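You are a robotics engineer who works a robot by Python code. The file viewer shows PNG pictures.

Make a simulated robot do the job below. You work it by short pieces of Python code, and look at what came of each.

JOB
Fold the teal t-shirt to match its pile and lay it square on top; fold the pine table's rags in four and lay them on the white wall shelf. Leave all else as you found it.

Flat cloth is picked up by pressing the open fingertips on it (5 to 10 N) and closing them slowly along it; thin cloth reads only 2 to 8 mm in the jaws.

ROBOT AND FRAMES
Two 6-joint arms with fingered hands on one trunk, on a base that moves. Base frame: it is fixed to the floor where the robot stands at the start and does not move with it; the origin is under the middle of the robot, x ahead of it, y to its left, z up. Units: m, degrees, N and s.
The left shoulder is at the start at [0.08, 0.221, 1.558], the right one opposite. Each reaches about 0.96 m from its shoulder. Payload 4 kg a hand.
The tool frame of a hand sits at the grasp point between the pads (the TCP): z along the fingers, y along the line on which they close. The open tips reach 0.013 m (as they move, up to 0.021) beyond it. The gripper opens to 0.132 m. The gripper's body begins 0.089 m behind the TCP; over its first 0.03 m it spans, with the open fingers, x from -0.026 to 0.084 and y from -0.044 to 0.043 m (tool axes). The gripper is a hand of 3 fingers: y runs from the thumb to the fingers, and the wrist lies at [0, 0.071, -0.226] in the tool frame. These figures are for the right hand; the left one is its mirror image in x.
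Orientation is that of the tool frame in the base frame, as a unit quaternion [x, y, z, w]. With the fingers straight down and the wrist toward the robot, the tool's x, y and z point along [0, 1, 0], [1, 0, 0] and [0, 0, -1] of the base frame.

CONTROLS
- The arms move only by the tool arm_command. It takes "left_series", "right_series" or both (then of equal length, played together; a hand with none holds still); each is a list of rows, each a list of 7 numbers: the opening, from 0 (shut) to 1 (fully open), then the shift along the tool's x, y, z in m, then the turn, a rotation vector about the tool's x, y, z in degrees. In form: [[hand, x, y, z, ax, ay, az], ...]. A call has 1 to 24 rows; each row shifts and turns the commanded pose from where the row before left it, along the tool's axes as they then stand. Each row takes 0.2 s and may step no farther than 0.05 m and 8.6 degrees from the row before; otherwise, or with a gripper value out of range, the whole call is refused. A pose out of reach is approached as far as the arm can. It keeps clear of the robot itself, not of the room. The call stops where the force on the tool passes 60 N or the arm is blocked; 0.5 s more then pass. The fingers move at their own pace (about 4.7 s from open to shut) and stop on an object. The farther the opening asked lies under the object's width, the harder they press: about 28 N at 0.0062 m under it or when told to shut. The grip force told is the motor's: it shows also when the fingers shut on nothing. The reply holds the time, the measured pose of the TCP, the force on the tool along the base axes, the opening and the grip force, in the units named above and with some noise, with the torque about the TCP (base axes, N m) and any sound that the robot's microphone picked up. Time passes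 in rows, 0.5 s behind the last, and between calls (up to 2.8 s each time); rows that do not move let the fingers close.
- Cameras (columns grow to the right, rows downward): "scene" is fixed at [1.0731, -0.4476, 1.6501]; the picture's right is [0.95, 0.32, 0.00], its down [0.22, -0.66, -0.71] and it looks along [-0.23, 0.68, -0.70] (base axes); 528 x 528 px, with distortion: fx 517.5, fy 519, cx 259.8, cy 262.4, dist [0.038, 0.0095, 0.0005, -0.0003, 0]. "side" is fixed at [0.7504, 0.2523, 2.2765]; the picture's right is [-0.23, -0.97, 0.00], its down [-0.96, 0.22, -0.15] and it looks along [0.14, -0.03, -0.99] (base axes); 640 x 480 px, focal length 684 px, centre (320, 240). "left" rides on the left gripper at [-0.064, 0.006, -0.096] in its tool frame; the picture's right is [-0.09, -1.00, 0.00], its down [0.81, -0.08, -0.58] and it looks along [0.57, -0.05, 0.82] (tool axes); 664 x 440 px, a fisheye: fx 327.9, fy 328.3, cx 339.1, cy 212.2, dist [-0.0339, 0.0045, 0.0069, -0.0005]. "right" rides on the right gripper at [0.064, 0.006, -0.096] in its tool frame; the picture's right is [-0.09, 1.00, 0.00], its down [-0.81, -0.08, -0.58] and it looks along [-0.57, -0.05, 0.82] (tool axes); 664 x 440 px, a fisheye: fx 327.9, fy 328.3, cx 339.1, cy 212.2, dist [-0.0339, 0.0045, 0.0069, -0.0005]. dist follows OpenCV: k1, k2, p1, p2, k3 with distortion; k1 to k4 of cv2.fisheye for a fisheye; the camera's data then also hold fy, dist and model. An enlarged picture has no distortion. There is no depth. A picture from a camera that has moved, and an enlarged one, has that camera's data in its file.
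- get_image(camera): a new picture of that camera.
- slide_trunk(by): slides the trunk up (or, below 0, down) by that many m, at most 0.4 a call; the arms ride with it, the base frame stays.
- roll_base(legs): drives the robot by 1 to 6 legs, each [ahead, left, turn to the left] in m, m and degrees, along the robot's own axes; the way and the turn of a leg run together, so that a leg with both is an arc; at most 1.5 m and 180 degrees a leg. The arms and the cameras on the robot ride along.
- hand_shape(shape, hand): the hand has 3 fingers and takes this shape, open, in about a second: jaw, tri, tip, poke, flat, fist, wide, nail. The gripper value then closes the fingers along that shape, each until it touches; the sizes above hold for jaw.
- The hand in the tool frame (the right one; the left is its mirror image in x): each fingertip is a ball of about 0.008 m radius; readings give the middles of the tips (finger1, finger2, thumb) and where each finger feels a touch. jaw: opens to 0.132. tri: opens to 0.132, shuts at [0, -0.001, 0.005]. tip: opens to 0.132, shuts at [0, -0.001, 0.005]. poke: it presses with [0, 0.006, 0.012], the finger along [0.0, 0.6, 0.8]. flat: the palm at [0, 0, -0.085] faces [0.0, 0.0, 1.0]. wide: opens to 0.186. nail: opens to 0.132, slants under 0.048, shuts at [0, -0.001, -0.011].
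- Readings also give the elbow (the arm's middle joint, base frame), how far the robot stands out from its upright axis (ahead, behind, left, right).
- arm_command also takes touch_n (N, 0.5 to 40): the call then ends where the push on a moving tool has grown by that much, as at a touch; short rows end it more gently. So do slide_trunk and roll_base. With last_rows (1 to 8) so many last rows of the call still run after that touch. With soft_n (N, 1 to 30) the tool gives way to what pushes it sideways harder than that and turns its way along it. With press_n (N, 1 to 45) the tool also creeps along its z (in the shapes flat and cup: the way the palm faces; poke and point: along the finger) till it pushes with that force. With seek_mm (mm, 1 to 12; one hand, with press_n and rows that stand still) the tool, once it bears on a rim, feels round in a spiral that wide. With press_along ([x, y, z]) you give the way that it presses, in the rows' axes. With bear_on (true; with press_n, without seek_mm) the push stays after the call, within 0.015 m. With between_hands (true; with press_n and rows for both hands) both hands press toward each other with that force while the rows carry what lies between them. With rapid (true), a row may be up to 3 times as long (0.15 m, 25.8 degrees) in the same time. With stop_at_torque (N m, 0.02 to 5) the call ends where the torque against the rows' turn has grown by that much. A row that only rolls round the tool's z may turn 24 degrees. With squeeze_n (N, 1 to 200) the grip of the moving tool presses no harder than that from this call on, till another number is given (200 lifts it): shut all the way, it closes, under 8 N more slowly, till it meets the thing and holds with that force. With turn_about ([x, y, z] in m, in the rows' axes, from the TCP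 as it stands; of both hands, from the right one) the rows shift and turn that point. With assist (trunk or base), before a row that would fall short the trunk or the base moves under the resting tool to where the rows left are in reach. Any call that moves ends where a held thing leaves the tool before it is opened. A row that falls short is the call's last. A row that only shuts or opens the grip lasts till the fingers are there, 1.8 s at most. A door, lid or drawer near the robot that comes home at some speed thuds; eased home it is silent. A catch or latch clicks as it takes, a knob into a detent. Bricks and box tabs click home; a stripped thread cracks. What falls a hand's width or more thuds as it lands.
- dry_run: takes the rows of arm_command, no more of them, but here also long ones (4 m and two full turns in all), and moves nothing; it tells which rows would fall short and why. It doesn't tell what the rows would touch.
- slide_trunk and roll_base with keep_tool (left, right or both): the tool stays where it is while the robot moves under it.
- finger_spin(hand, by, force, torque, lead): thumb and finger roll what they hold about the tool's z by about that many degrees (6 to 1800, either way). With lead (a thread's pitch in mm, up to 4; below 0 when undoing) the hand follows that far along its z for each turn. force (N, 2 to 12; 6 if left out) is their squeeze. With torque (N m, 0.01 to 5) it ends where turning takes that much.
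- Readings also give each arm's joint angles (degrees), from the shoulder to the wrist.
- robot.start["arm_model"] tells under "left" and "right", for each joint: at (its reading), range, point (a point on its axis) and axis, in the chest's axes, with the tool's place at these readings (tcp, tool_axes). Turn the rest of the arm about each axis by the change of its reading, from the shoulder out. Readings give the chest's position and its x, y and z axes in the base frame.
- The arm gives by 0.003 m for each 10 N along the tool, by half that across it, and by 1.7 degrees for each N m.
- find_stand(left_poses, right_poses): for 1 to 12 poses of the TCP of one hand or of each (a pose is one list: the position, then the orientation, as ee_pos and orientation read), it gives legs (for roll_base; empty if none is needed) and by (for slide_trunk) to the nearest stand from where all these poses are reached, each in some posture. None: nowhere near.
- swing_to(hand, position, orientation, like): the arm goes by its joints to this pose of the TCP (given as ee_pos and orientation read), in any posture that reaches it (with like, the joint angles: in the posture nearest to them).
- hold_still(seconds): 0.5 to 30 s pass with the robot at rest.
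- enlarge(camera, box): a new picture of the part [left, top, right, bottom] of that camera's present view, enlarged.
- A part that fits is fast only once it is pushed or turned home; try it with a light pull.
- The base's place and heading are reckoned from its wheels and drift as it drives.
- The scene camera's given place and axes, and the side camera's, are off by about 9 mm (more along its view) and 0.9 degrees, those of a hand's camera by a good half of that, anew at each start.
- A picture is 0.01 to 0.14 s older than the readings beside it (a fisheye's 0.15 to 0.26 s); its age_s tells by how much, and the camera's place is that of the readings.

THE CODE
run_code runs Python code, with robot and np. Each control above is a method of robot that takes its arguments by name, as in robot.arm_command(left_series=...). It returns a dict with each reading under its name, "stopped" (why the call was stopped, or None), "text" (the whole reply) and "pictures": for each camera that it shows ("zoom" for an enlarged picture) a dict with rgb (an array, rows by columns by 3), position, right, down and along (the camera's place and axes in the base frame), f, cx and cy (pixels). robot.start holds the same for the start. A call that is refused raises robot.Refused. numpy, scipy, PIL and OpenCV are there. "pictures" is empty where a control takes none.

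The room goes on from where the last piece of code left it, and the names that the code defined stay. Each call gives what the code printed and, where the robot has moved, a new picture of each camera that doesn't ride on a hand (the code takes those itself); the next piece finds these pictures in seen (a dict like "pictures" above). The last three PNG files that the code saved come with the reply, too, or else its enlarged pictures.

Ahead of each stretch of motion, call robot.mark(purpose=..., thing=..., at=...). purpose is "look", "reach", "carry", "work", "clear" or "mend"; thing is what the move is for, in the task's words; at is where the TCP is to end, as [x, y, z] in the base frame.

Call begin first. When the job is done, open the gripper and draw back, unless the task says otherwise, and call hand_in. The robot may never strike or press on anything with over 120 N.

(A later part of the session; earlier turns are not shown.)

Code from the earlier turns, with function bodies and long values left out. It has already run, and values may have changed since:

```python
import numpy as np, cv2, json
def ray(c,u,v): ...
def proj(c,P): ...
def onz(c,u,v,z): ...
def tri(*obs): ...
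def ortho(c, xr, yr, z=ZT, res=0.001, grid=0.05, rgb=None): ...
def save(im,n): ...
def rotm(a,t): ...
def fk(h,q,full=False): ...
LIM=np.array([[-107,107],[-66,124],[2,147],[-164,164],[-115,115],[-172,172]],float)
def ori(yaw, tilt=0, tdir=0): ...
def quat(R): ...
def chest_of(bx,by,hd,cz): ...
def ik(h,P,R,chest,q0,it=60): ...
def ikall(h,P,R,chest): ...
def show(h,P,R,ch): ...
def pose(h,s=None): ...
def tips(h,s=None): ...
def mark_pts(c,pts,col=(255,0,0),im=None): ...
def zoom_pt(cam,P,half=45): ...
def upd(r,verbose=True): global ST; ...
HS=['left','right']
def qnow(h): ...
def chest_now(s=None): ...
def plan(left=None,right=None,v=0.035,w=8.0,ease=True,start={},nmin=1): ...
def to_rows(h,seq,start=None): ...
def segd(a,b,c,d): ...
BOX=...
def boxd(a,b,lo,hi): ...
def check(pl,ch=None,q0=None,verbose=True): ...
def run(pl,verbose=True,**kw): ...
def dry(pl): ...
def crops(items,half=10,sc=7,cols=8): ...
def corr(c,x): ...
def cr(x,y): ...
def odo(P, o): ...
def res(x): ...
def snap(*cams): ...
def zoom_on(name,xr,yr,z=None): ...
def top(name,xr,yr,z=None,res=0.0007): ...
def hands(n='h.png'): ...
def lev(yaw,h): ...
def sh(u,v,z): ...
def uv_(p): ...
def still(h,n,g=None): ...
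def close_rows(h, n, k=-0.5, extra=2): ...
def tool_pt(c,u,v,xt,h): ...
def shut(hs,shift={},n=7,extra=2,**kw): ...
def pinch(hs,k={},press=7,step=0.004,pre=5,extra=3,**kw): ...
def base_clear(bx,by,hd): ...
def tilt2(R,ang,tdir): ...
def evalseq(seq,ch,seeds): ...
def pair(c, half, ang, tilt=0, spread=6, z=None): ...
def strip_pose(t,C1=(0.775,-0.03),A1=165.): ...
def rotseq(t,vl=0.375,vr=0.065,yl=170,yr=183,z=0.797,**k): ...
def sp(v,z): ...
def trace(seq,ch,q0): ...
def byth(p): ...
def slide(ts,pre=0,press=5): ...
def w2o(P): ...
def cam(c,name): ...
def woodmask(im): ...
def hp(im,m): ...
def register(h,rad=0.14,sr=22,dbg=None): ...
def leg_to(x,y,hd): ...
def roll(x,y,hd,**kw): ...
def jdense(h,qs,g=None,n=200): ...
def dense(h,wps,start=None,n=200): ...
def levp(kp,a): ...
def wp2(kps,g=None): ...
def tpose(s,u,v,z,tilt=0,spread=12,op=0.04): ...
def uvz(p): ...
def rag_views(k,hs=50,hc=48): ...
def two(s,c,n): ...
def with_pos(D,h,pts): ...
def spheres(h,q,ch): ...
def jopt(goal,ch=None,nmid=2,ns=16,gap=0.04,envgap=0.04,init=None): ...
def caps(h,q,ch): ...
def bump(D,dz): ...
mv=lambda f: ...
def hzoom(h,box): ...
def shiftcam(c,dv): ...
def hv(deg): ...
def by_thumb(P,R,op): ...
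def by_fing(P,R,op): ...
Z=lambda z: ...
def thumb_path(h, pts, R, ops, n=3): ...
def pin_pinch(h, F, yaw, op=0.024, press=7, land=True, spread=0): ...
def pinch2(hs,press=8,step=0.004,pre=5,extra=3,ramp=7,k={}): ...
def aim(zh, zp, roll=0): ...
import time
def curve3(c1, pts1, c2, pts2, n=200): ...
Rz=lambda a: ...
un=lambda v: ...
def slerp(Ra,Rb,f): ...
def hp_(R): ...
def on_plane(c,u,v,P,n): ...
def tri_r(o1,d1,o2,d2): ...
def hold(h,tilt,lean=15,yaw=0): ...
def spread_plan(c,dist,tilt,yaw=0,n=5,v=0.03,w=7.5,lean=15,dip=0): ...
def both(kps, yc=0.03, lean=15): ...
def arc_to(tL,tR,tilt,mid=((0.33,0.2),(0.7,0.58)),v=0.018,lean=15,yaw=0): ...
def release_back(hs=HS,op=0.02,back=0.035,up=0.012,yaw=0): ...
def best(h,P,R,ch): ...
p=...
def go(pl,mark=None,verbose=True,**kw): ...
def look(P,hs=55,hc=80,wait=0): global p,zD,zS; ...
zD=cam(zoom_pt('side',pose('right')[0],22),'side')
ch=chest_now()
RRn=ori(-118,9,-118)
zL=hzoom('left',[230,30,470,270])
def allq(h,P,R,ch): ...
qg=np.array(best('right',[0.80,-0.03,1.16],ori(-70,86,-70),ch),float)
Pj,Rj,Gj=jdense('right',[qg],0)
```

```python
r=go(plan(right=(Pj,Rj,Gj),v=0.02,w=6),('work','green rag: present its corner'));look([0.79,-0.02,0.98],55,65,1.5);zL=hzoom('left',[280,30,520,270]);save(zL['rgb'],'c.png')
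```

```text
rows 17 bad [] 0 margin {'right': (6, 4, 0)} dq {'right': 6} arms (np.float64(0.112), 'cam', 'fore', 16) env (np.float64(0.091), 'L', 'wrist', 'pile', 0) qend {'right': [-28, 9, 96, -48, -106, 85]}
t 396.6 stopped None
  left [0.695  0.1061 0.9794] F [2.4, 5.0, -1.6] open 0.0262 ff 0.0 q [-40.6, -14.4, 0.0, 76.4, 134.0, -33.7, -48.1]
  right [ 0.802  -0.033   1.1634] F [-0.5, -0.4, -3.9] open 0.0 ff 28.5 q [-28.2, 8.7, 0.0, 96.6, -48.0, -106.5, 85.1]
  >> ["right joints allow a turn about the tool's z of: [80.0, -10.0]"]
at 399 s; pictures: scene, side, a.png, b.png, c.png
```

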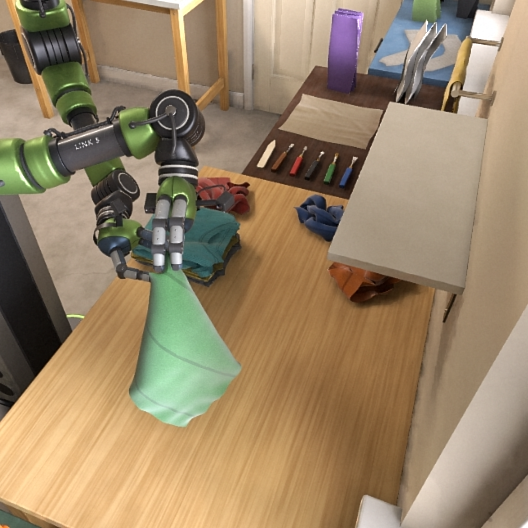

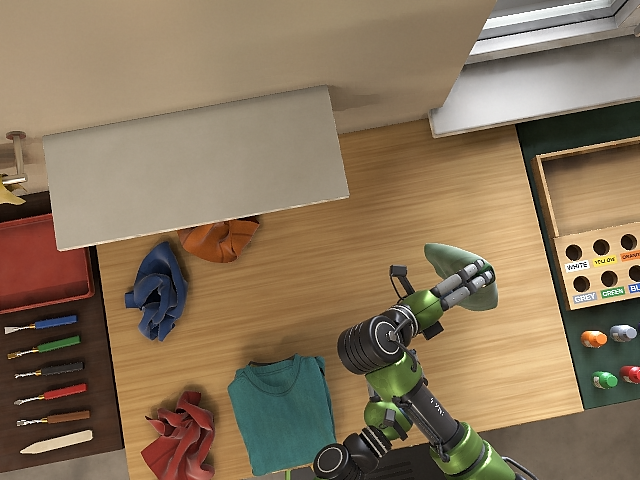

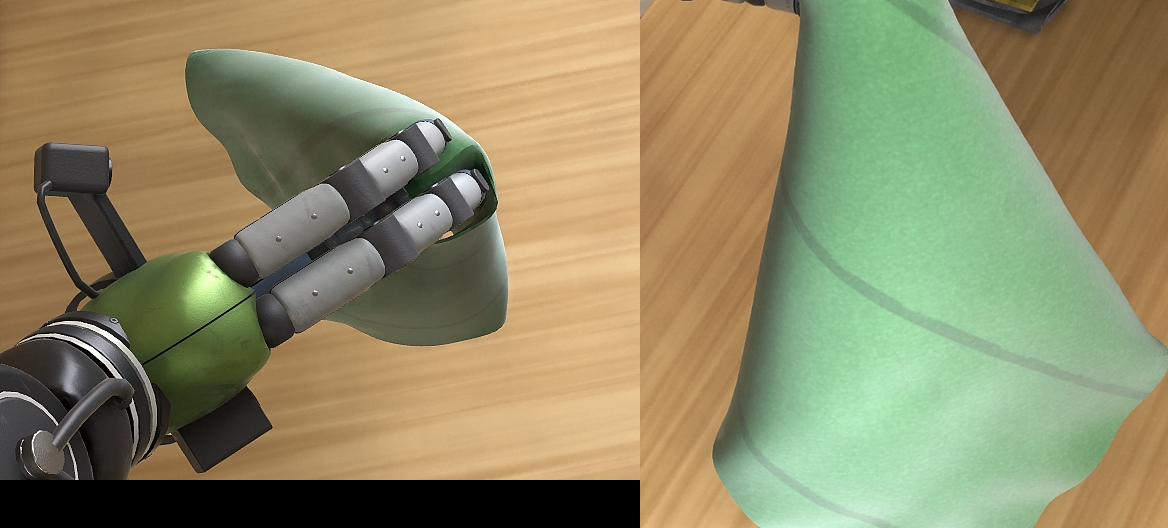

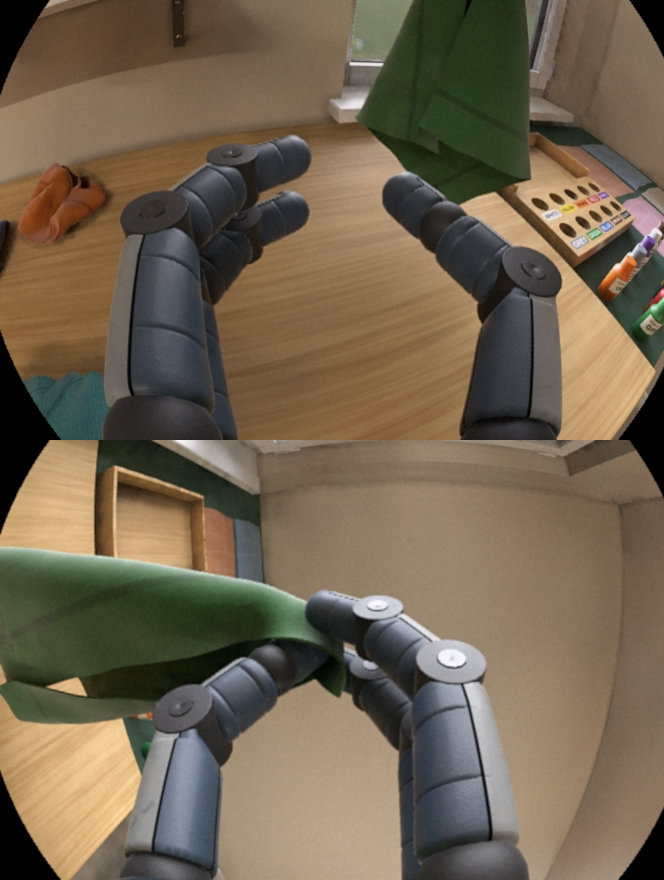

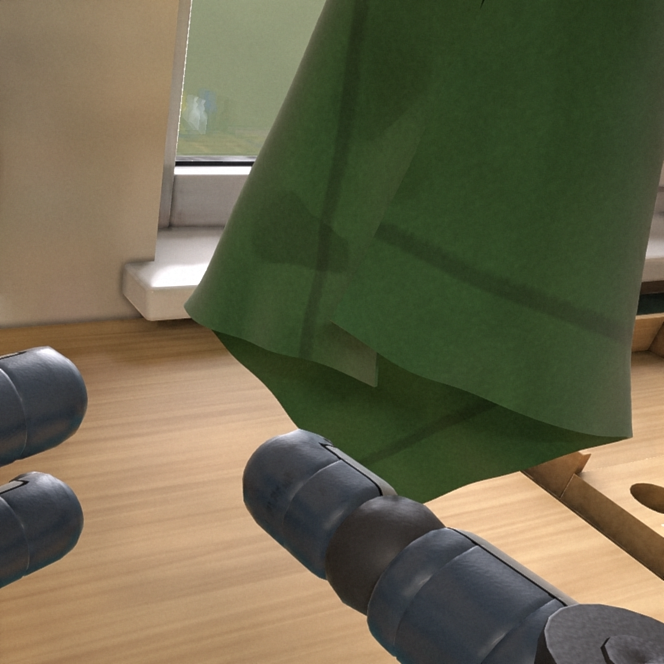

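```python
def holdp(pos,tilt,lean=15,yaw=0): return hold(pos,tilt,lean,yaw)   # pos: 'left' = at yaw+90 of the pair
def arms_clear(qL,qR,ch):
    A=caps('left',qL,ch);B=caps('right',qR,ch)
    return min((round(float(segd(a[1],a[2],b[1],b[2])-a[3]-b[3]),3),a[0],b[0]) for a in A for b in B),min((round(float(boxd(a[1],a[2],lo,hi)-a[3]),3),a[0],k) for X in (A,B) for a in X for k,(lo,hi) in BOX.items() if not(a[0]=='fing' and k=='table'))
for cz in(1.561,1.50):
  ch2=chest_of(0.2645,0.19,0,cz)
  for ln in(15,30):
    print(cz,ln)
    for nm,y,zz,t in(('hang',0.15,1.035,40),('lay',0.0,0.893,45),('rel',0.11,0.811,35)):
        a=best('left',[0.482,y,zz],holdp('right',t,15,-90),ch2);b=best('right',[0.70,y,zz],holdp('left',t,ln,-90),ch2)
        print('  ',nm,a,b,arms_clear(np.array(a,float),np.array(b,float),ch2) if a and b else '')
for zh in(-70,-50,-30,-10): print(zh,allq('left',[0.76,0.0,0.97],aim(zh,0,0),ch),allq('left',[0.76,0.05,0.97],aim(zh,20,0),ch))
print('C',tri((zL,331,322),(p['right'],3,245)),'B',tri((zL,377,386),(p['right'],0,228)))
```

```text
1.561 15
   hang [-66, -29, 131, -11, -98, -16] [-33, 18, 84, 8, -111, 135] ((0.067, 'fing', 'upper'), (0.182, 'fing', 'pile'))
   lay [-76, -8, 90, -10, -75, -2] [-18, 11, 68, 0, -91, 118] ((0.035, 'wrist', 'fore'), (0.151, 'palm', 'table'))
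   rel [-72, -15, 83, -13, -71, -5] [-27, 24, 36, 11, -68, 121] ((0.126, 'wrist', 'fore'), (0.047, 'palm', 'pile'))
1.561 30
   hang [-66, -29, 131, -11, -98, -16] [-28, 24, 71, 15, -113, 142] ((0.084, 'fing', 'upper'), (0.165, 'cam', 'shelf'))
   lay [-76, -8, 90, -10, -75, -2] [-14, 21, 50, 5, -94, 124] ((0.065, 'wrist', 'upper'), (0.137, 'cam', 'table'))
   rel [-72, -15, 83, -13, -71, -5] None 
1.5 15
   hang [-66, -27, 140, -11, -109, -18] None 
   lay [-76, -10, 102, -10, -85, -4] [-18, 8, 81, 0, -102, 118] ((0.011, 'fore', 'upper'), (0.144, 'palm', 'table'))
   rel [-72, -18, 97, -13, -81, -7] [-27, 16, 60, 11, -84, 124] ((0.076, 'wrist', 'fore'), (0.047, 'fing', 'pile'))
1.5 30
   hang [-66, -27, 140, -11, -109, -18] None 
   lay [-76, -10, 102, -10, -85, -4] [-14, 17, 67, 5, -106, 125] ((0.023, 'wrist', 'upper'), (0.139, 'cam', 'table'))
   rel [-72, -18, 97, -13, -81, -7] [-23, 28, 37, 17, -84, 127] ((0.118, 'wrist', 'upper'), (0.045, 'palm', 'pile'))
-70 [[-39, 9, 46, -164, -36, 77], [-39, 9, 46, 16, 36, -103]] []
-50 [[-52, 10, 45, -122, -53, 46], [-52, 10, 45, 58, 53, -134]] []
-30 [[-63, 23, 24, -102, -77, 45], [-63, 23, 23, 78, 77, -135]] []
-10 [] []
C (array([ 0.793 , -0.0062,  0.9577]), [0.0025, 0.0025]) B (array([ 0.7953, -0.0276,  0.9278]), [0.0058, 0.0058])
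at 399 s; pictures: none, as the robot has not moved
```

```python
pL,RL=pose('left');pR,RR=pose('right');C=np.array([0.793,-0.006,0.958])
th=85;pRn=np.array([0.775,0.03,1.185]);RRn=Rz(th)@RR;Cp=pRn+Rz(th)@(C-pR);print(Cp,best('right',pRn,RRn,ch))
RLn=aim(-52,-5,0);pLn=Cp-0.065*RLn[:,2]+Z(0.018);print(pLn,allq('left',pLn,RLn,ch))
mid1=aim(-42,-32,235);mid2=aim(-50,-32,305);print(mid1[:,1],mid2[:,1])
pl=plan(left=[([0.70,0.14,0.985],mid1,0.026),([0.695,0.13,0.99],mid2,0.026),(pLn,RLn,0.026)],right=[(pR+(pRn-pR)*0.35,Rz(th*0.4)@RR,0),(pR+(pRn-pR)*0.75,Rz(th*0.8)@RR,0),(pRn,RRn,0)],v=0.025,w=7.9);ok,q=check(pl)
```

```text
[0.7474 0.0235 0.9795] [-2, -24, 132, 11, -63, -14]
[0.7076 0.0745 1.0032] [[-50, -11, 79, -111, -41, 26], [-50, -11, 79, 69, 41, -154]]
[0.7064 0.1358 0.6947] [-0.1604 -0.7012  0.6947]
rows 28 bad [] 0 margin {'left': (39, 3, 0), 'right': (9, 4, 0)} dq {'left': 18, 'right': 6} arms (np.float64(0.047), 'wrist', 'wrist', 9) env (np.float64(0.094), 'L', 'wrist', 'pile', 0) qend {'left': [-50, -11, 79, -111, -41, 26], 'right': [-2, -24, 132, 11, -63, -14]}
at 399 s; pictures: none, as the robot has not moved
```

```python
th=55;RRn=Rz(th)@RR;pRn=np.array([0.78,0.03,1.185]);Cp=pRn+Rz(th)@(C-pR)
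RLn=aim(-52,-6,0);pLn=Cp-0.08*RLn[:,2]+Z(0.014)+0.008*RLn[:,1];print(Cp,pLn)
pl=plan(left=[([0.69,0.135,0.98],mid1,0.026),([0.69,0.13,0.985],mid2,0.026),(pLn,RLn,0.024)],right=[(pR+(pRn-pR)*0.6,Rz(th*0.75)@RR,0),(pRn,RRn,0),(pRn,RRn,0)],v=0.025,w=7.9);ok,q=check(pl)
r=go(pl,('reach','second corner of the green rag','left'));look([0.765,0.04,0.98],55,60,1.0);zL=hzoom('left',[230,40,470,280]);save(zL['rgb'],'c.png')
```

```text
[0.7529 0.0381 0.9795] [0.6976 0.0959 1.0019]
rows 28 bad [] 0 margin {'left': (39, 3, 0), 'right': (10, 4, 0)} dq {'left': 18, 'right': 4} arms (np.float64(0.044), 'wrist', 'wrist', 13) env (np.float64(0.094), 'L', 'wrist', 'pile', 0) qend {'left': [-49, -15, 83, -111, -40, 26], 'right': [-28, -18, 127, -31, -75, 43]}
rows 28 bad [] 0 margin {'left': (39, 3, 0), 'right': (10, 4, 0)} dq {'left': 18, 'right': 4} arms (np.float64(0.044), 'wrist', 'wrist', 13) env (np.float64(0.094), 'L', 'wrist', 'pile', 0) qend {'left': [-49, -15, 83, -111, -40, 26], 'right': [-28, -18, 127, -31, -75, 43]}
  >> ["left joints allow a turn about the tool's z of: [160.0, -180.0]", "right joints allow a turn about the tool's z of: [90.0, -100.0]"]
t 405.6 stopped None
  left [0.6969 0.0957 1.0018] F [2.5, 5.0, -1.9] open 0.0243 ff 0.1 q [-49.4, -15.1, 0.0, 83.1, -109.8, -40.8, 25.0]
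  right [0.7796 0.0296 1.185 ] F [1.7, 0.4, -3.8] open 0.0 ff 28.0 q [-28.4, -18.4, 0.0, 127.8, -31.2, -74.9, 42.9]
  >> ["left joints allow a turn about the tool's z of: [50.0, -270.0]", "right joints allow a turn about the tool's z of: [90.0, -220.0]"]
at 408 s; pictures: scene, side, a.png, b.png, c.png
```

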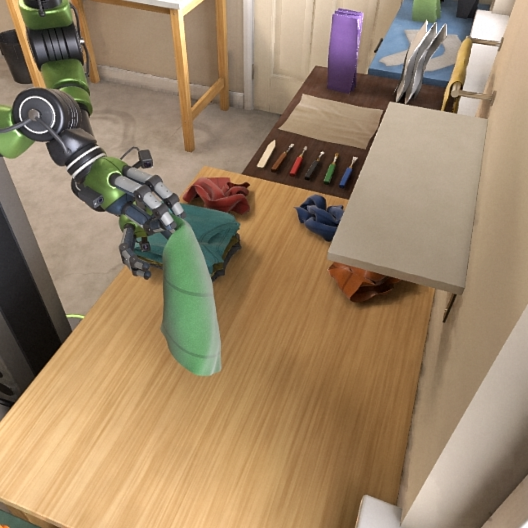

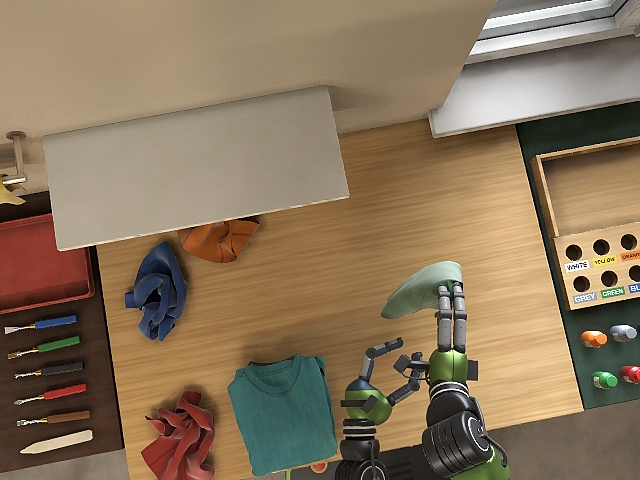

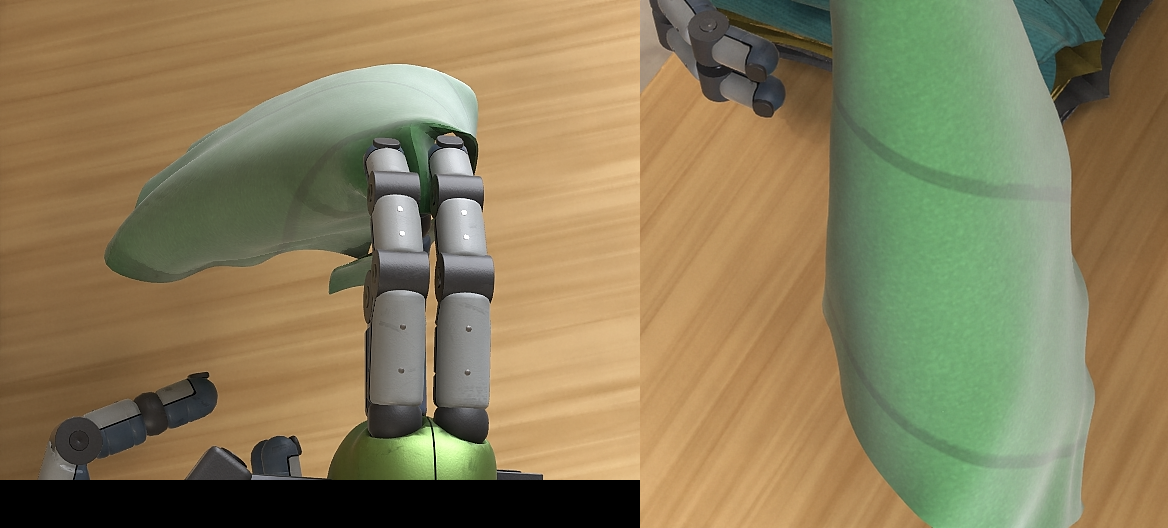

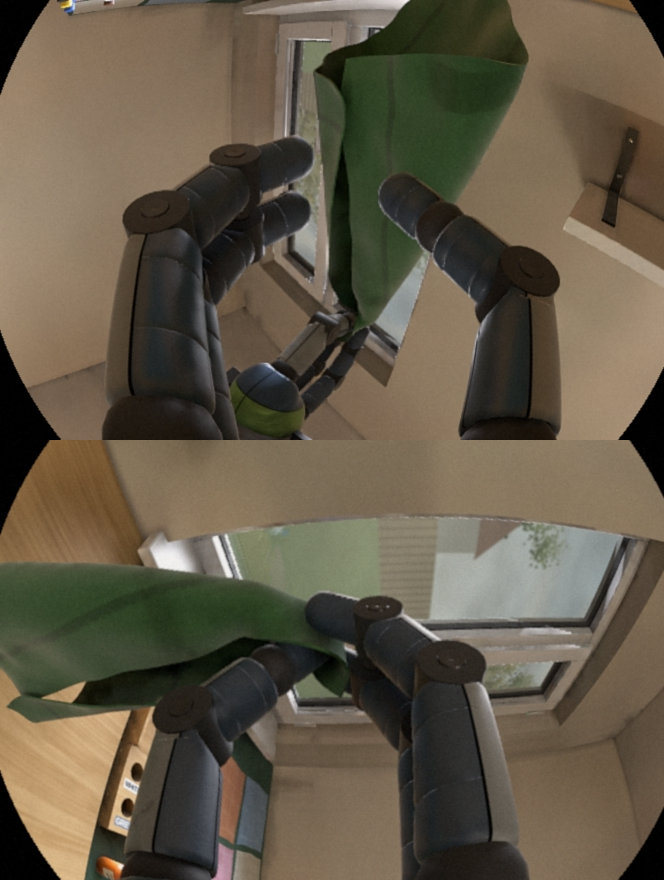

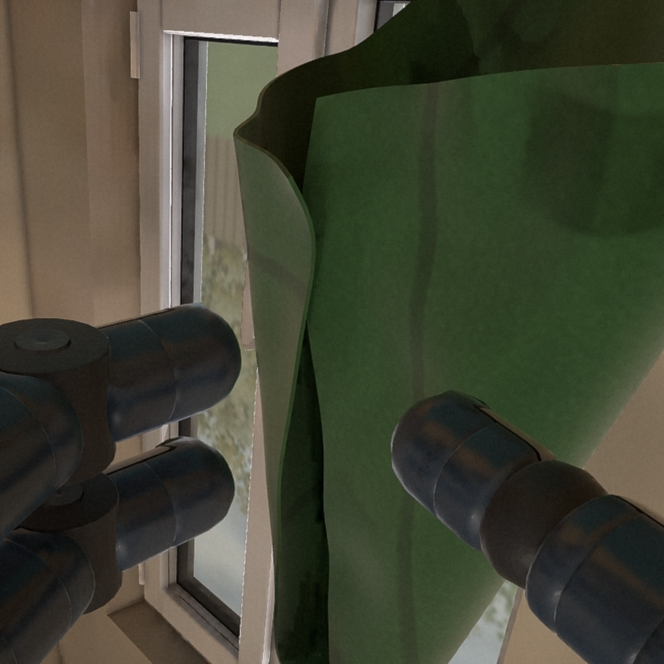

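```python
zR=hzoom('right',[0,170,170,330]);zD2=cam(zoom_pt('side',[0.75,0.045,0.97],20),'side');save(zR['rgb'],'a.png');save(zD2['rgb'],'b.png')
C,e=tri((zD,330,293),(p['right'],10,265));print(C,e,proj(zL,C))
print(tri((zD,333,268),(p['right'],35,282)),proj(zL,tri((zD,333,268),(p['right'],35,282))[0]))
```

```text
[0.7432 0.039  1.0122] [0.0046, 0.0046] [[308.6055 353.3725]]
(array([0.7458, 0.0371, 1.0417]), [0.0123, 0.0123]) [[301.1652 457.0979]]
at 408 s; pictures: a.png, b.png
```

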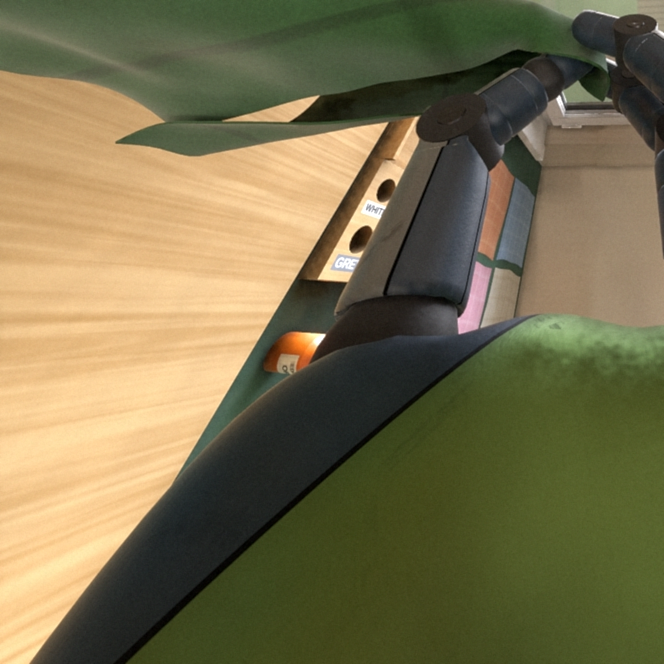

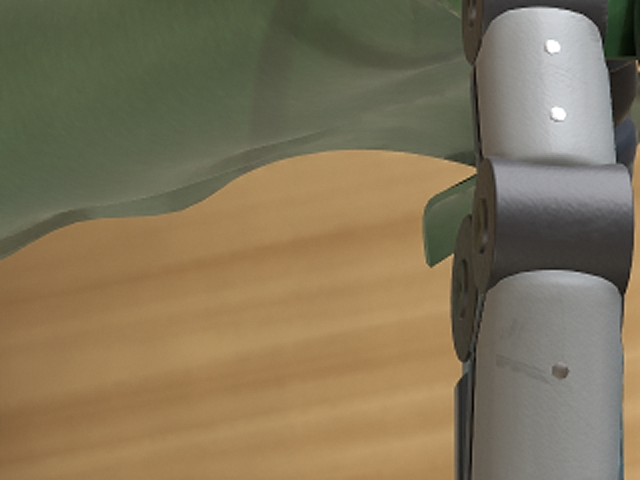

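```python
C,e=tri((zD2,430,267),(zR,117,143),(zL,236,133));print('C',C,e)
print(tri((zD2,430,267),(zL,236,133)),tri((zR,117,143),(zL,236,133)))
e1=curve3(zR,[(140,129),(175,121),(230,121),(290,122)],zL,[(236,133),(270,155),(300,190),(315,240),(305,325),(285,480),(275,660)])
e2=curve3(zR,[(150,147),(195,155)],zL,[(236,133),(258,113),(262,92),(300,65),(355,45),(410,0)])
Bf=curve3(zD2,[(470,166),(400,152),(300,155),(230,182)],zL,[(317,98),(430,82),(540,68),(660,64)])
pL,RL=pose('left');print([(RL.T@(x-pL)).round(3) for x in [C,*e1,*e2,*Bf]])
```

```text
C [0.7425 0.0183 0.9665] [0.0056, 0.0029, 0.0073]
(array([0.7406, 0.0191, 0.9659]), [0.0063, 0.0063]) (array([0.7416, 0.0149, 0.9664]), [0.0047, 0.0047])
(140, 129) [302. 348.] [0.7436 0.0359 1.012 ] 0.0
(175, 121) [306. 210.] [0.757  0.0167 0.9836] 0.0
(230, 121) [290. 178.] [ 0.7668 -0.0029  0.9791] 0.0
(290, 122) [284. 494.] [0.7516 0.025  1.0607] 0.0
(150, 147) [258. 113.] [0.7481 0.0062 0.9629] 0.0
(195, 155) [236. 133.] [ 0.7498 -0.0069  0.9688] 0.001
(470, 166) [317.  98.] [0.7604 0.012  0.9586] 0.0008
(400, 152) [353.  93.] [0.7644 0.0214 0.9565] 0.0
(300, 155) [410.  85.] [0.7674 0.0366 0.9535] 0.0001
(230, 182) [446.  80.] [0.7657 0.0483 0.9518] 0.0
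[array([-0.026,  0.013,  0.092]), array([0.018, 0.001, 0.074]), array([-0.008,  0.002,  0.1  ]), array([-0.01 ,  0.007,  0.122]), array([0.068, 0.001, 0.082]), array([-0.028,  0.016,  0.105]), array([-0.021,  0.023,  0.116]), array([-0.032,  0.003,  0.109]), array([-0.035, -0.006,  0.104]), array([-0.039, -0.018,  0.094]), array([-0.041, -0.024,  0.084])]
at 408 s; pictures: none, as the robot has not moved
```

```python
upd(robot.hold_still(seconds=1.0),False)
zR=hzoom('right',[0,220,110,310]);zD2=cam(zoom_pt('side',[0.75,0.045,0.97],20),'side');zL=hzoom('left',[280,40,400,180]);save(np.hstack([zR['rgb'],zL['rgb']]),'a.png');save(zD2['rgb'],'b.png')
```

```text
at 410 s; pictures: scene, side, a.png, b.png
```

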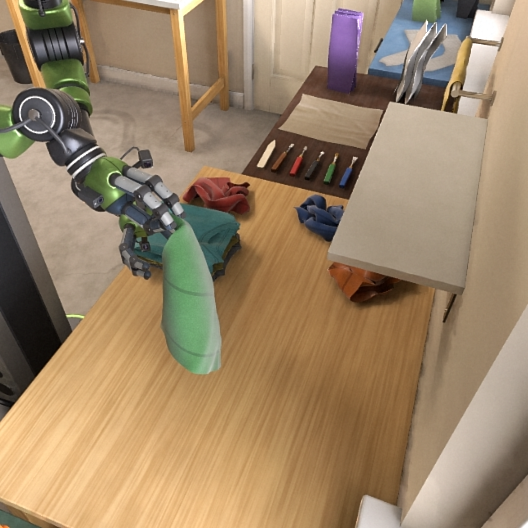

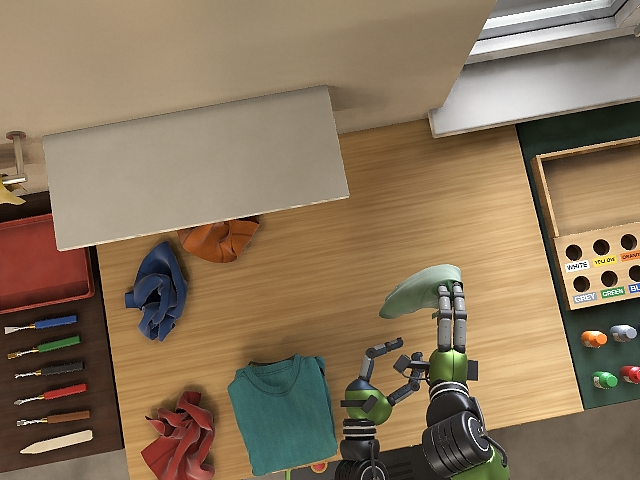

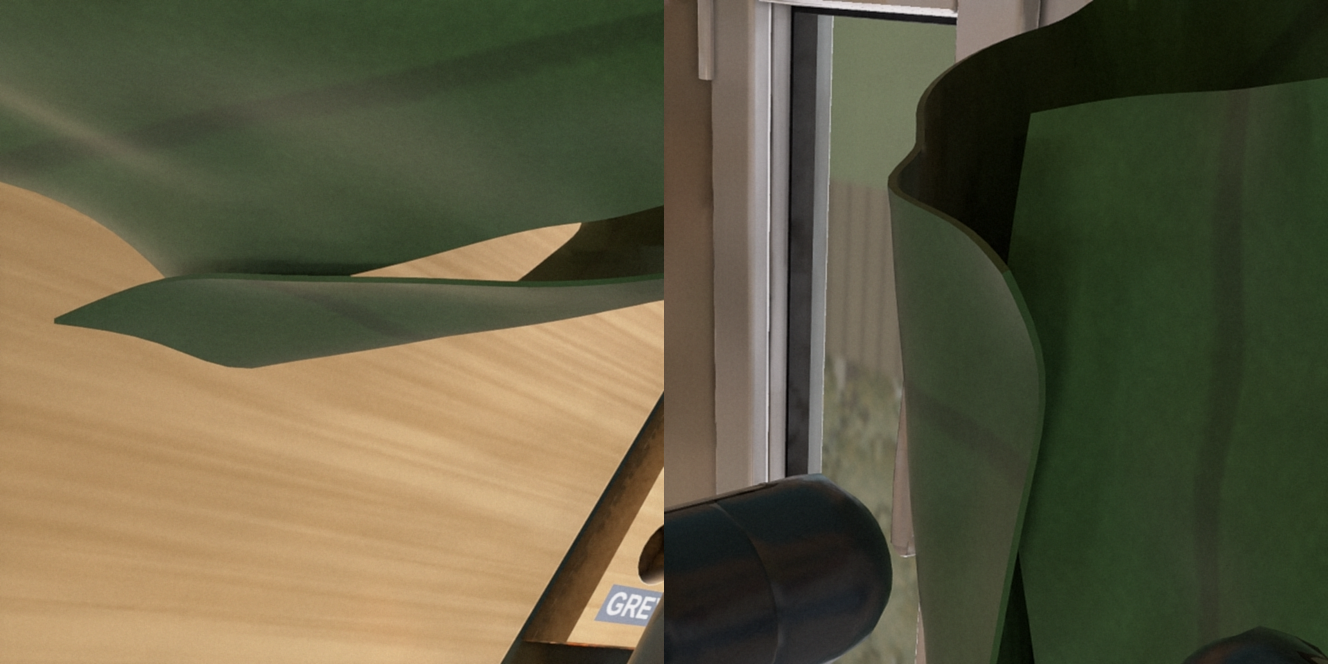

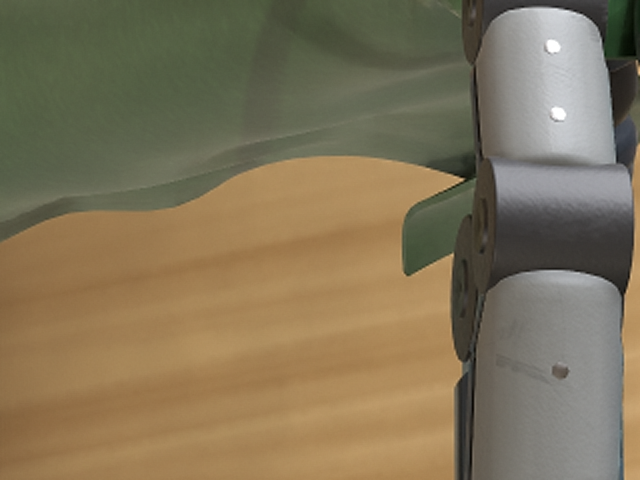

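```python
C,e=tri((zD2,406,276),(zR,55,322),(zL,342,270));print('C',C,e)
e1=curve3(zR,[(120,288),(180,275),(300,277)],zL,[(342,270),(365,310),(379,370),(376,440),(358,540),(335,664)])
e2=curve3(zR,[(140,338),(245,367)],zL,[(342,270),(310,232),(255,203),(228,185),(252,145),(256,100),(290,62)])
Bf=curve3(zD2,[(463,178),(400,162),(310,156),(230,178)],zL,[(367,114),(470,95),(580,88),(664,76)])
print([(RL.T@(x-pL)).round(3) for x in [C,*e1,*e2,*Bf]])
```

```text
C [0.7446 0.0288 0.9758] [0.0007, 0.0019, 0.0014]
(120, 288) [354. 291.] [0.7503 0.0271 0.979 ] 0.0
(180, 275) [361. 304.] [0.755  0.0234 0.9814] 0.0
(300, 277) [339. 640.] [0.7498 0.0318 1.0277] 0.0
(140, 338) [275. 213.] [0.7449 0.0154 0.9709] 0.0
(245, 367) [228. 185.] [ 0.7466 -0.0012  0.9695] 0.0018
(463, 178) [367. 114.] [0.7592 0.0138 0.9584] 0.0013
(400, 162) [417. 105.] [0.7629 0.0218 0.9564] 0.0
(310, 156) [513.  92.] [0.7669 0.0351 0.9537] 0.0
(230, 178) [588.  87.] [0.7663 0.0482 0.9522] 0.0
[array([-0.017,  0.005,  0.084]), array([-0.014,  0.001,  0.089]), array([-0.011, -0.   ,  0.094]), array([ 0.034, -0.001,  0.079]), array([-0.021,  0.013,  0.095]), array([-0.021,  0.022,  0.109]), array([-0.032,  0.002,  0.107]), array([-0.035, -0.005,  0.103]), array([-0.038, -0.017,  0.095]), array([-0.041, -0.025,  0.085])]
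at 410 s; pictures: none, as the robot has not moved
```

```python
g2=pL+RL@np.array([0.001,0.012,0.102]);g1=pL+RL@np.array([0.001,0.009,0.055]);RLg=aim(-53,-3,0)
r=go(plan(left=[(g1,RLg,0.029),(g2,RLg,0.029)],v=0.016,w=4),('reach','second corner of the green rag'));upd(robot.hold_still(seconds=0.5),False)
zL=hzoom('left',[230,60,470,300]);save(zL['rgb'],'b.png');zR=hzoom('right',[0,180,170,350]);save(zR['rgb'],'c.png');zS=cam(zoom_pt('scene',g2,45),'scene');zD=cam(zoom_pt('side',g2,40),'side');two(zD,zS,'a.png')
```

```text
rows 9 bad [] 0 margin {'left': (47, 3, 7)} dq {'left': 3} arms (np.float64(0.104), 'palm', 'fing', 8) env (np.float64(0.104), 'L', 'cam', 'pile', 0) qend {'left': [-51, 2, 62, -117, -43, 35]}
t 412.1 stopped None
  left [0.7508 0.0076 0.9923] F [1.6, 4.7, -1.9] open 0.0289 ff 0.0 q [-51.2, 1.7, 0.0, 62.4, -116.4, -43.8, 34.2]
  right [0.7801 0.0291 1.1847] F [1.4, 0.5, -3.8] open 0.0 ff 27.9 q [-28.4, -18.4, 0.0, 127.8, -31.2, -74.9, 42.9]
  >> ["left joints allow a turn about the tool's z of: [50.0, -260.0]"]
at 413 s; pictures: scene, side, b.png, c.png, a.png
```

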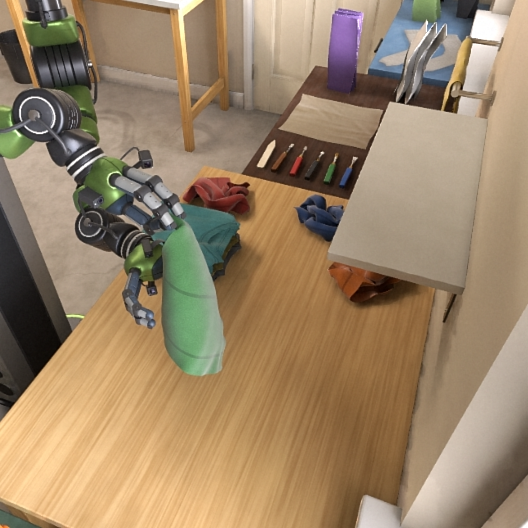

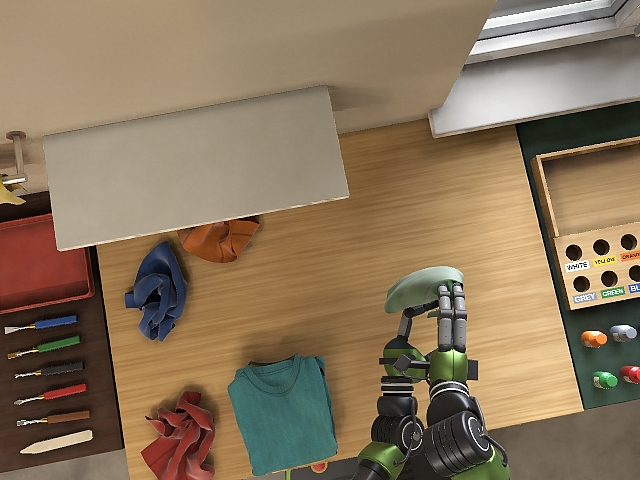

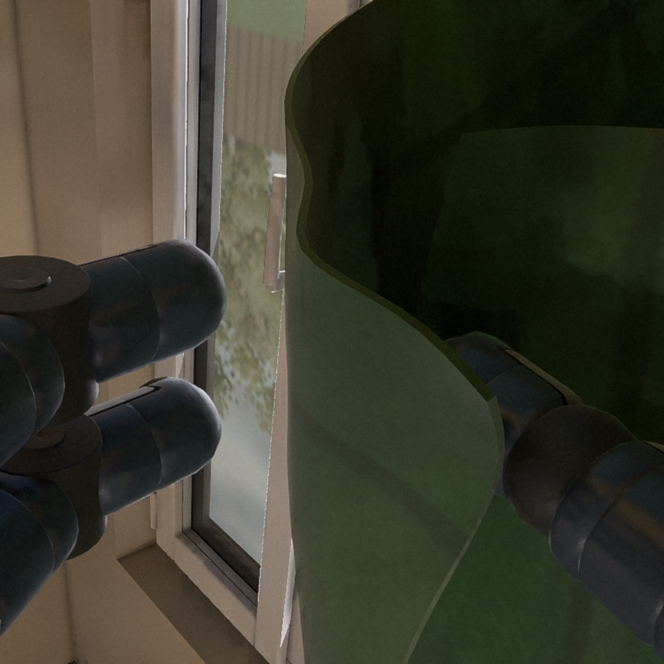

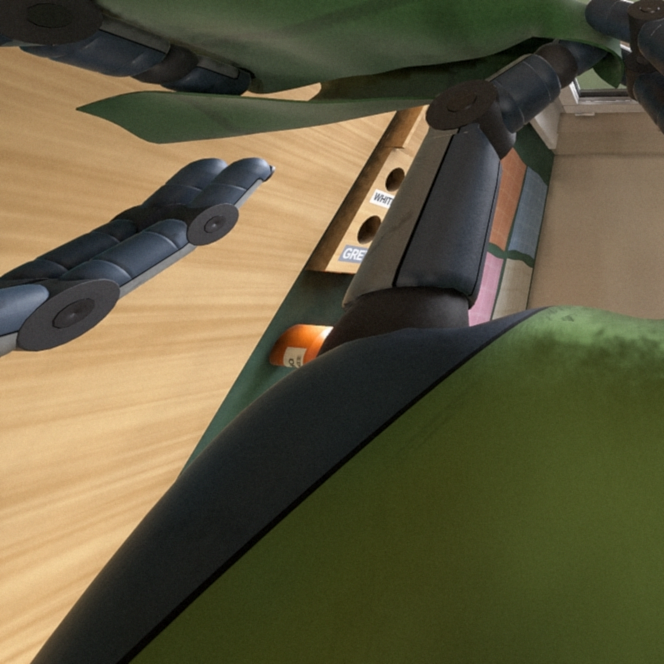

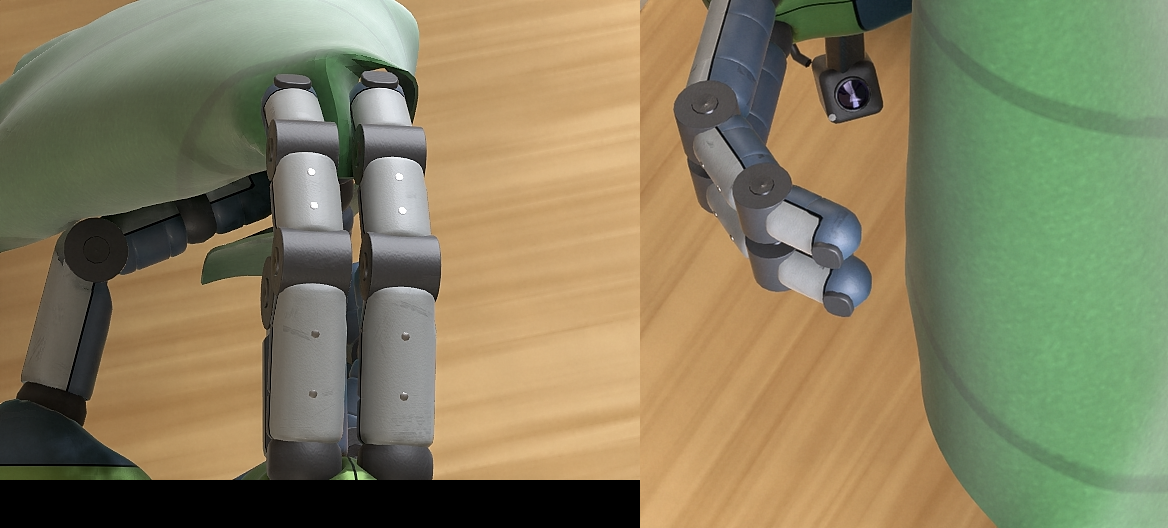

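```python
r=shut(['left'],shift={'left':-0.005*RLg[:,1]},n=5,extra=2);zL=hzoom('left',[230,60,470,300]);save(zL['rgb'],'b.png')
def spread2(tL,RLn,tR,RRn,n=6,v=0.03,w=7.5,dip=0.012,bulge=(0,0,0),fl=None,fr=None):
    pL,RL=pose('left');pR,RR=pose('right');tL=np.array(tL,float);tR=np.array(tR,float);c0=(pL+pR)/2;c1=(tL+tR)/2;d0=pL-pR;d1=tL-tR;ax=np.cross(un(d0),un(d1));an=np.arctan2(np.linalg.norm(ax),un(d0)@un(d1));L=[];R=[]
    for i in range(1,n+1):
        f=i/n;m=c0+(c1-c0)*f+np.array(bulge)*np.sin(np.pi*f);d=rotm(un(ax),an*f)@un(d0)*(np.linalg.norm(d0)*(1-f)+np.linalg.norm(d1)*f-dip*np.sin(np.pi*f))
        L.append((m+d/2,slerp(RL,RLn,fl(f) if fl else f),0));R.append((m-d/2,slerp(RR,RRn,fr(f) if fr else f),0))
    return plan(left=L,right=R,v=v,w=w)
print(np.linalg.norm(pose('left')[0]-pose('right')[0]))
for yw in(-95,-105):
  for y0 in(0.15,0.18):
    e=hv(yw+90);tL=np.array([0.485,y0,1.035]);tR=tL+0.21*e
    pl=spread2(tL,holdp('right',38,18,yw),tR,holdp('left',38,25,yw),fl=lambda f:f**1.0,fr=lambda f:f**1.3);print(yw,y0);check(pl)
```

```text
t 415.5 stopped None
  left [0.7545 0.0107 0.9924] F [2.1, 4.5, -1.3] open 0.0099 ff 27.6 q [-50.4, 1.7, 0.0, 62.6, -116.9, -43.1, 34.4]
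  right [0.78   0.0292 1.1847] F [1.5, 0.6, -3.7] open 0.0 ff 28.2 q [-28.4, -18.4, 0.0, 127.8, -31.2, -74.9, 42.9]
left [[-0.012, 0.0063, 0.0017], [0.0125, 0.005, 0.0019], [-0.0003, -0.004, -0.0005]]
0.19486351633900087
-95 0.15
rows 17 bad [('right', 9, np.float64(0.01)), ('right', 10, np.float64(0.016)), ('right', 11, np.float64(0.017)), ('right', 12, np.float64(0.014))] 5 margin {'left': (17, 2, 15), 'right': (0, 4, 8)} dq {'left': 14, 'right': 7} arms (np.float64(0.032), 'wrist', 'fore', 7) env (np.float64(0.121), 'L', 'wrist', 'pile', 0) qend {'left': [-66, -29, 130, -14, -98, -20], 'right': [-26, 20, 79, 15, -113, 141]}
-95 0.18
rows 18 bad [('right', 9, np.float64(0.005)), ('right', 10, np.float64(0.011)), ('right', 11, np.float64(0.014)), ('right', 12, np.float64(0.012))] 5 margin {'left': (14, 2, 17), 'right': (0, 4, 9)} dq {'left': 14, 'right': 7} arms (np.float64(0.038), 'wrist', 'fore', 7) env (np.float64(0.12), 'L', 'wrist', 'pile', 0) qend {'left': [-62, -33, 133, -13, -95, -23], 'right': [-29, 22, 76, 15, -111, 144]}
-105 0.15
rows 19 bad [('right', 10, np.float64(0.01)), ('right', 11, np.float64(0.016)), ('right', 12, np.float64(0.019)), ('right', 13, np.float64(0.018))] 6 margin {'left': (16, 2, 18), 'right': (0, 4, 9)} dq {'left': 14, 'right': 6} arms (np.float64(0.046), 'wrist', 'fore', 7) env (np.float64(0.12), 'L', 'wrist', 'pile', 0) qend {'left': [-61, -29, 131, -12, -94, -35], 'right': [-20, 17, 84, 16, -113, 146]}
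-105 0.18
rows 19 bad [('right', 9, np.float64(0.002)), ('right', 10, np.float64(0.01)), ('right', 11, np.float64(0.015)), ('right', 12, np.float64(0.016))] 6 margin {'left': (14, 2, 18), 'right': (0, 4, 9)} dq {'left': 14, 'right': 7} arms (np.float64(0.051), 'wrist', 'fore', 7) env (np.float64(0.119), 'L', 'wrist', 'pile', 0) qend {'left': [-56, -33, 133, -11, -91, -39], 'right': [-24, 19, 81, 16, -111, 149]}
at 416 s; pictures: scene, side, b.png
```

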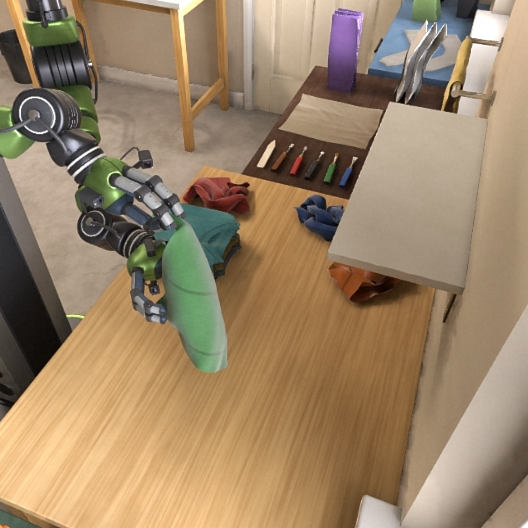

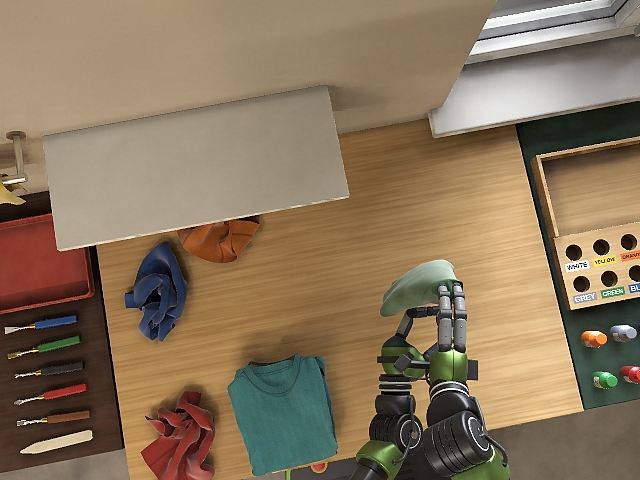

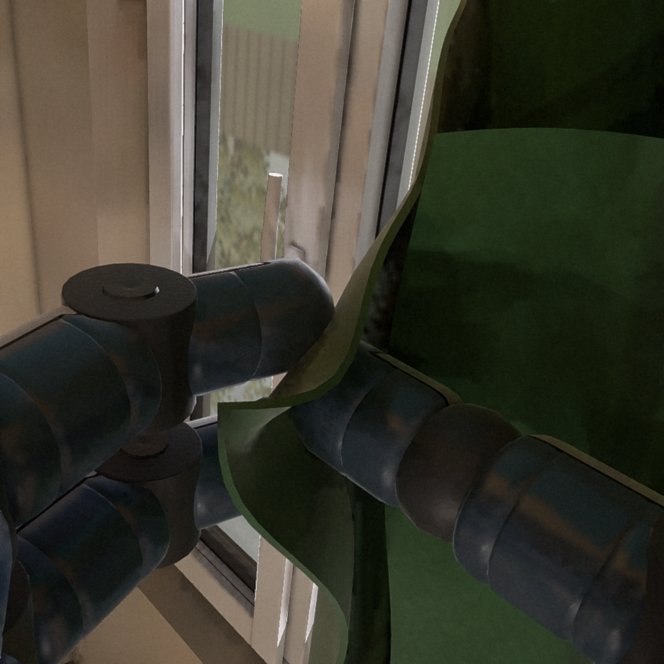

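```python
def score(pl,ch=None):
    ch=ch or chest_now();q={h:qnow(h) for h in HS};mg=99;cl=9;bad=0;dq=0;env=9
    for i in range(len(next(iter(pl.values())))):
        for h in pl:
            qq,e=ik(h,pl[h][i][0],pl[h][i][1],ch,q[h],25);dq=max(dq,np.abs(qq-q[h]).max());q[h]=qq;bad+=e if e>1.5e-3 else 0;mg=min(mg,np.minimum(qq-LIM[:,0],LIM[:,1]-qq).min())
        (a,ra),(b,rb)=[spheres(h,q[h],ch) for h in HS];cl=min(cl,(np.linalg.norm(a[:,None]-b[None],axis=2)-ra[:,None]-rb[None]).min())
    return bad,mg,cl,dq
rng=np.random.default_rng(0);res=[];t0=time.time()
yw=-102;e=hv(yw+90);tL=np.array([0.487,0.165,1.037]);tR=tL+0.21*e
while time.time()-t0<40:
    a=rng.uniform(0.7,1.8);b=rng.uniform(0.8,2.6);bu=rng.uniform([-0.05,-0.06,-0.05],[0.03,0.06,0.0])
    pl=spread2(tL,holdp('right',38,18,yw),tR,holdp('left',36,25,yw),fl=lambda f:f**a,fr=lambda f:f**b,bulge=bu,n=5)
    s=score(pl);res.append((-s[0]*100+min(s[1],5)*0.005+min(s[2],0.06)-0.001*len(pl['left']),s,a,b,bu))
res.sort(key=lambda x:-x[0]);print(len(res));[print(np.round(r[1],3),round(r[2],2),round(r[3],2),r[4]) for r in res[:5]]
```

```text
1092
[ 0.     3.092  0.096 10.592] 1.36 0.84 [ 0.0275  0.06   -0.0438]
[0.    2.875 0.085 8.972] 1.05 0.98 [ 0.0188  0.0303 -0.0495]
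[ 0.     2.714  0.084 10.029] 1.05 1.08 [ 0.0293  0.0503 -0.0355]
[0.    2.56  0.089 8.834] 1.33 1.21 [ 0.0121  0.023  -0.0491]
[ 0.     2.937  0.07  11.668] 1.16 1.63 [ 0.0254  0.0499 -0.0454]
at 416 s; pictures: none, as the robot has not moved
```

```python
pl=spread2(tL,holdp('right',38,18,yw),tR,holdp('left',36,25,yw),bulge=(0.02,0.025,-0.048),n=5,v=0.027,w=7)
r=go(pl,('work','green rag: spread it','left'));look([0.59,0.13,0.92],75,95,1.0)
```

```text
rows 19 bad [] 0 margin {'left': (15, 2, 18), 'right': (3, 4, 13)} dq {'left': 9, 'right': 7} arms (np.float64(0.079), 'wrist', 'fore', 8) env (np.float64(0.097), 'L', 'cam', 'pile', 6) qend {'left': [-59, -31, 132, -12, -94, -33], 'right': [-23, 18, 82, 17, -112, 145]}
t 422.7 stopped None
  left [0.4871 0.1656 1.0358] F [0.3, 1.7, -1.1] open 0.0091 ff 28.4 q [-60.7, -31.4, 0.0, 132.2, -12.7, -93.9, -31.3]
  right [0.6918 0.1218 1.0373] F [-1.2, -0.2, -0.6] open 0.0 ff 28.1 q [-23.3, 17.7, 0.0, 83.5, 17.3, -112.5, 145.6]
  >> ["left joints allow a turn about the tool's z of: [290.0, -350.0]", "right joints allow a turn about the tool's z of: [30.0, -10.0]"]
at 424 s; pictures: scene, side, a.png, b.png
```

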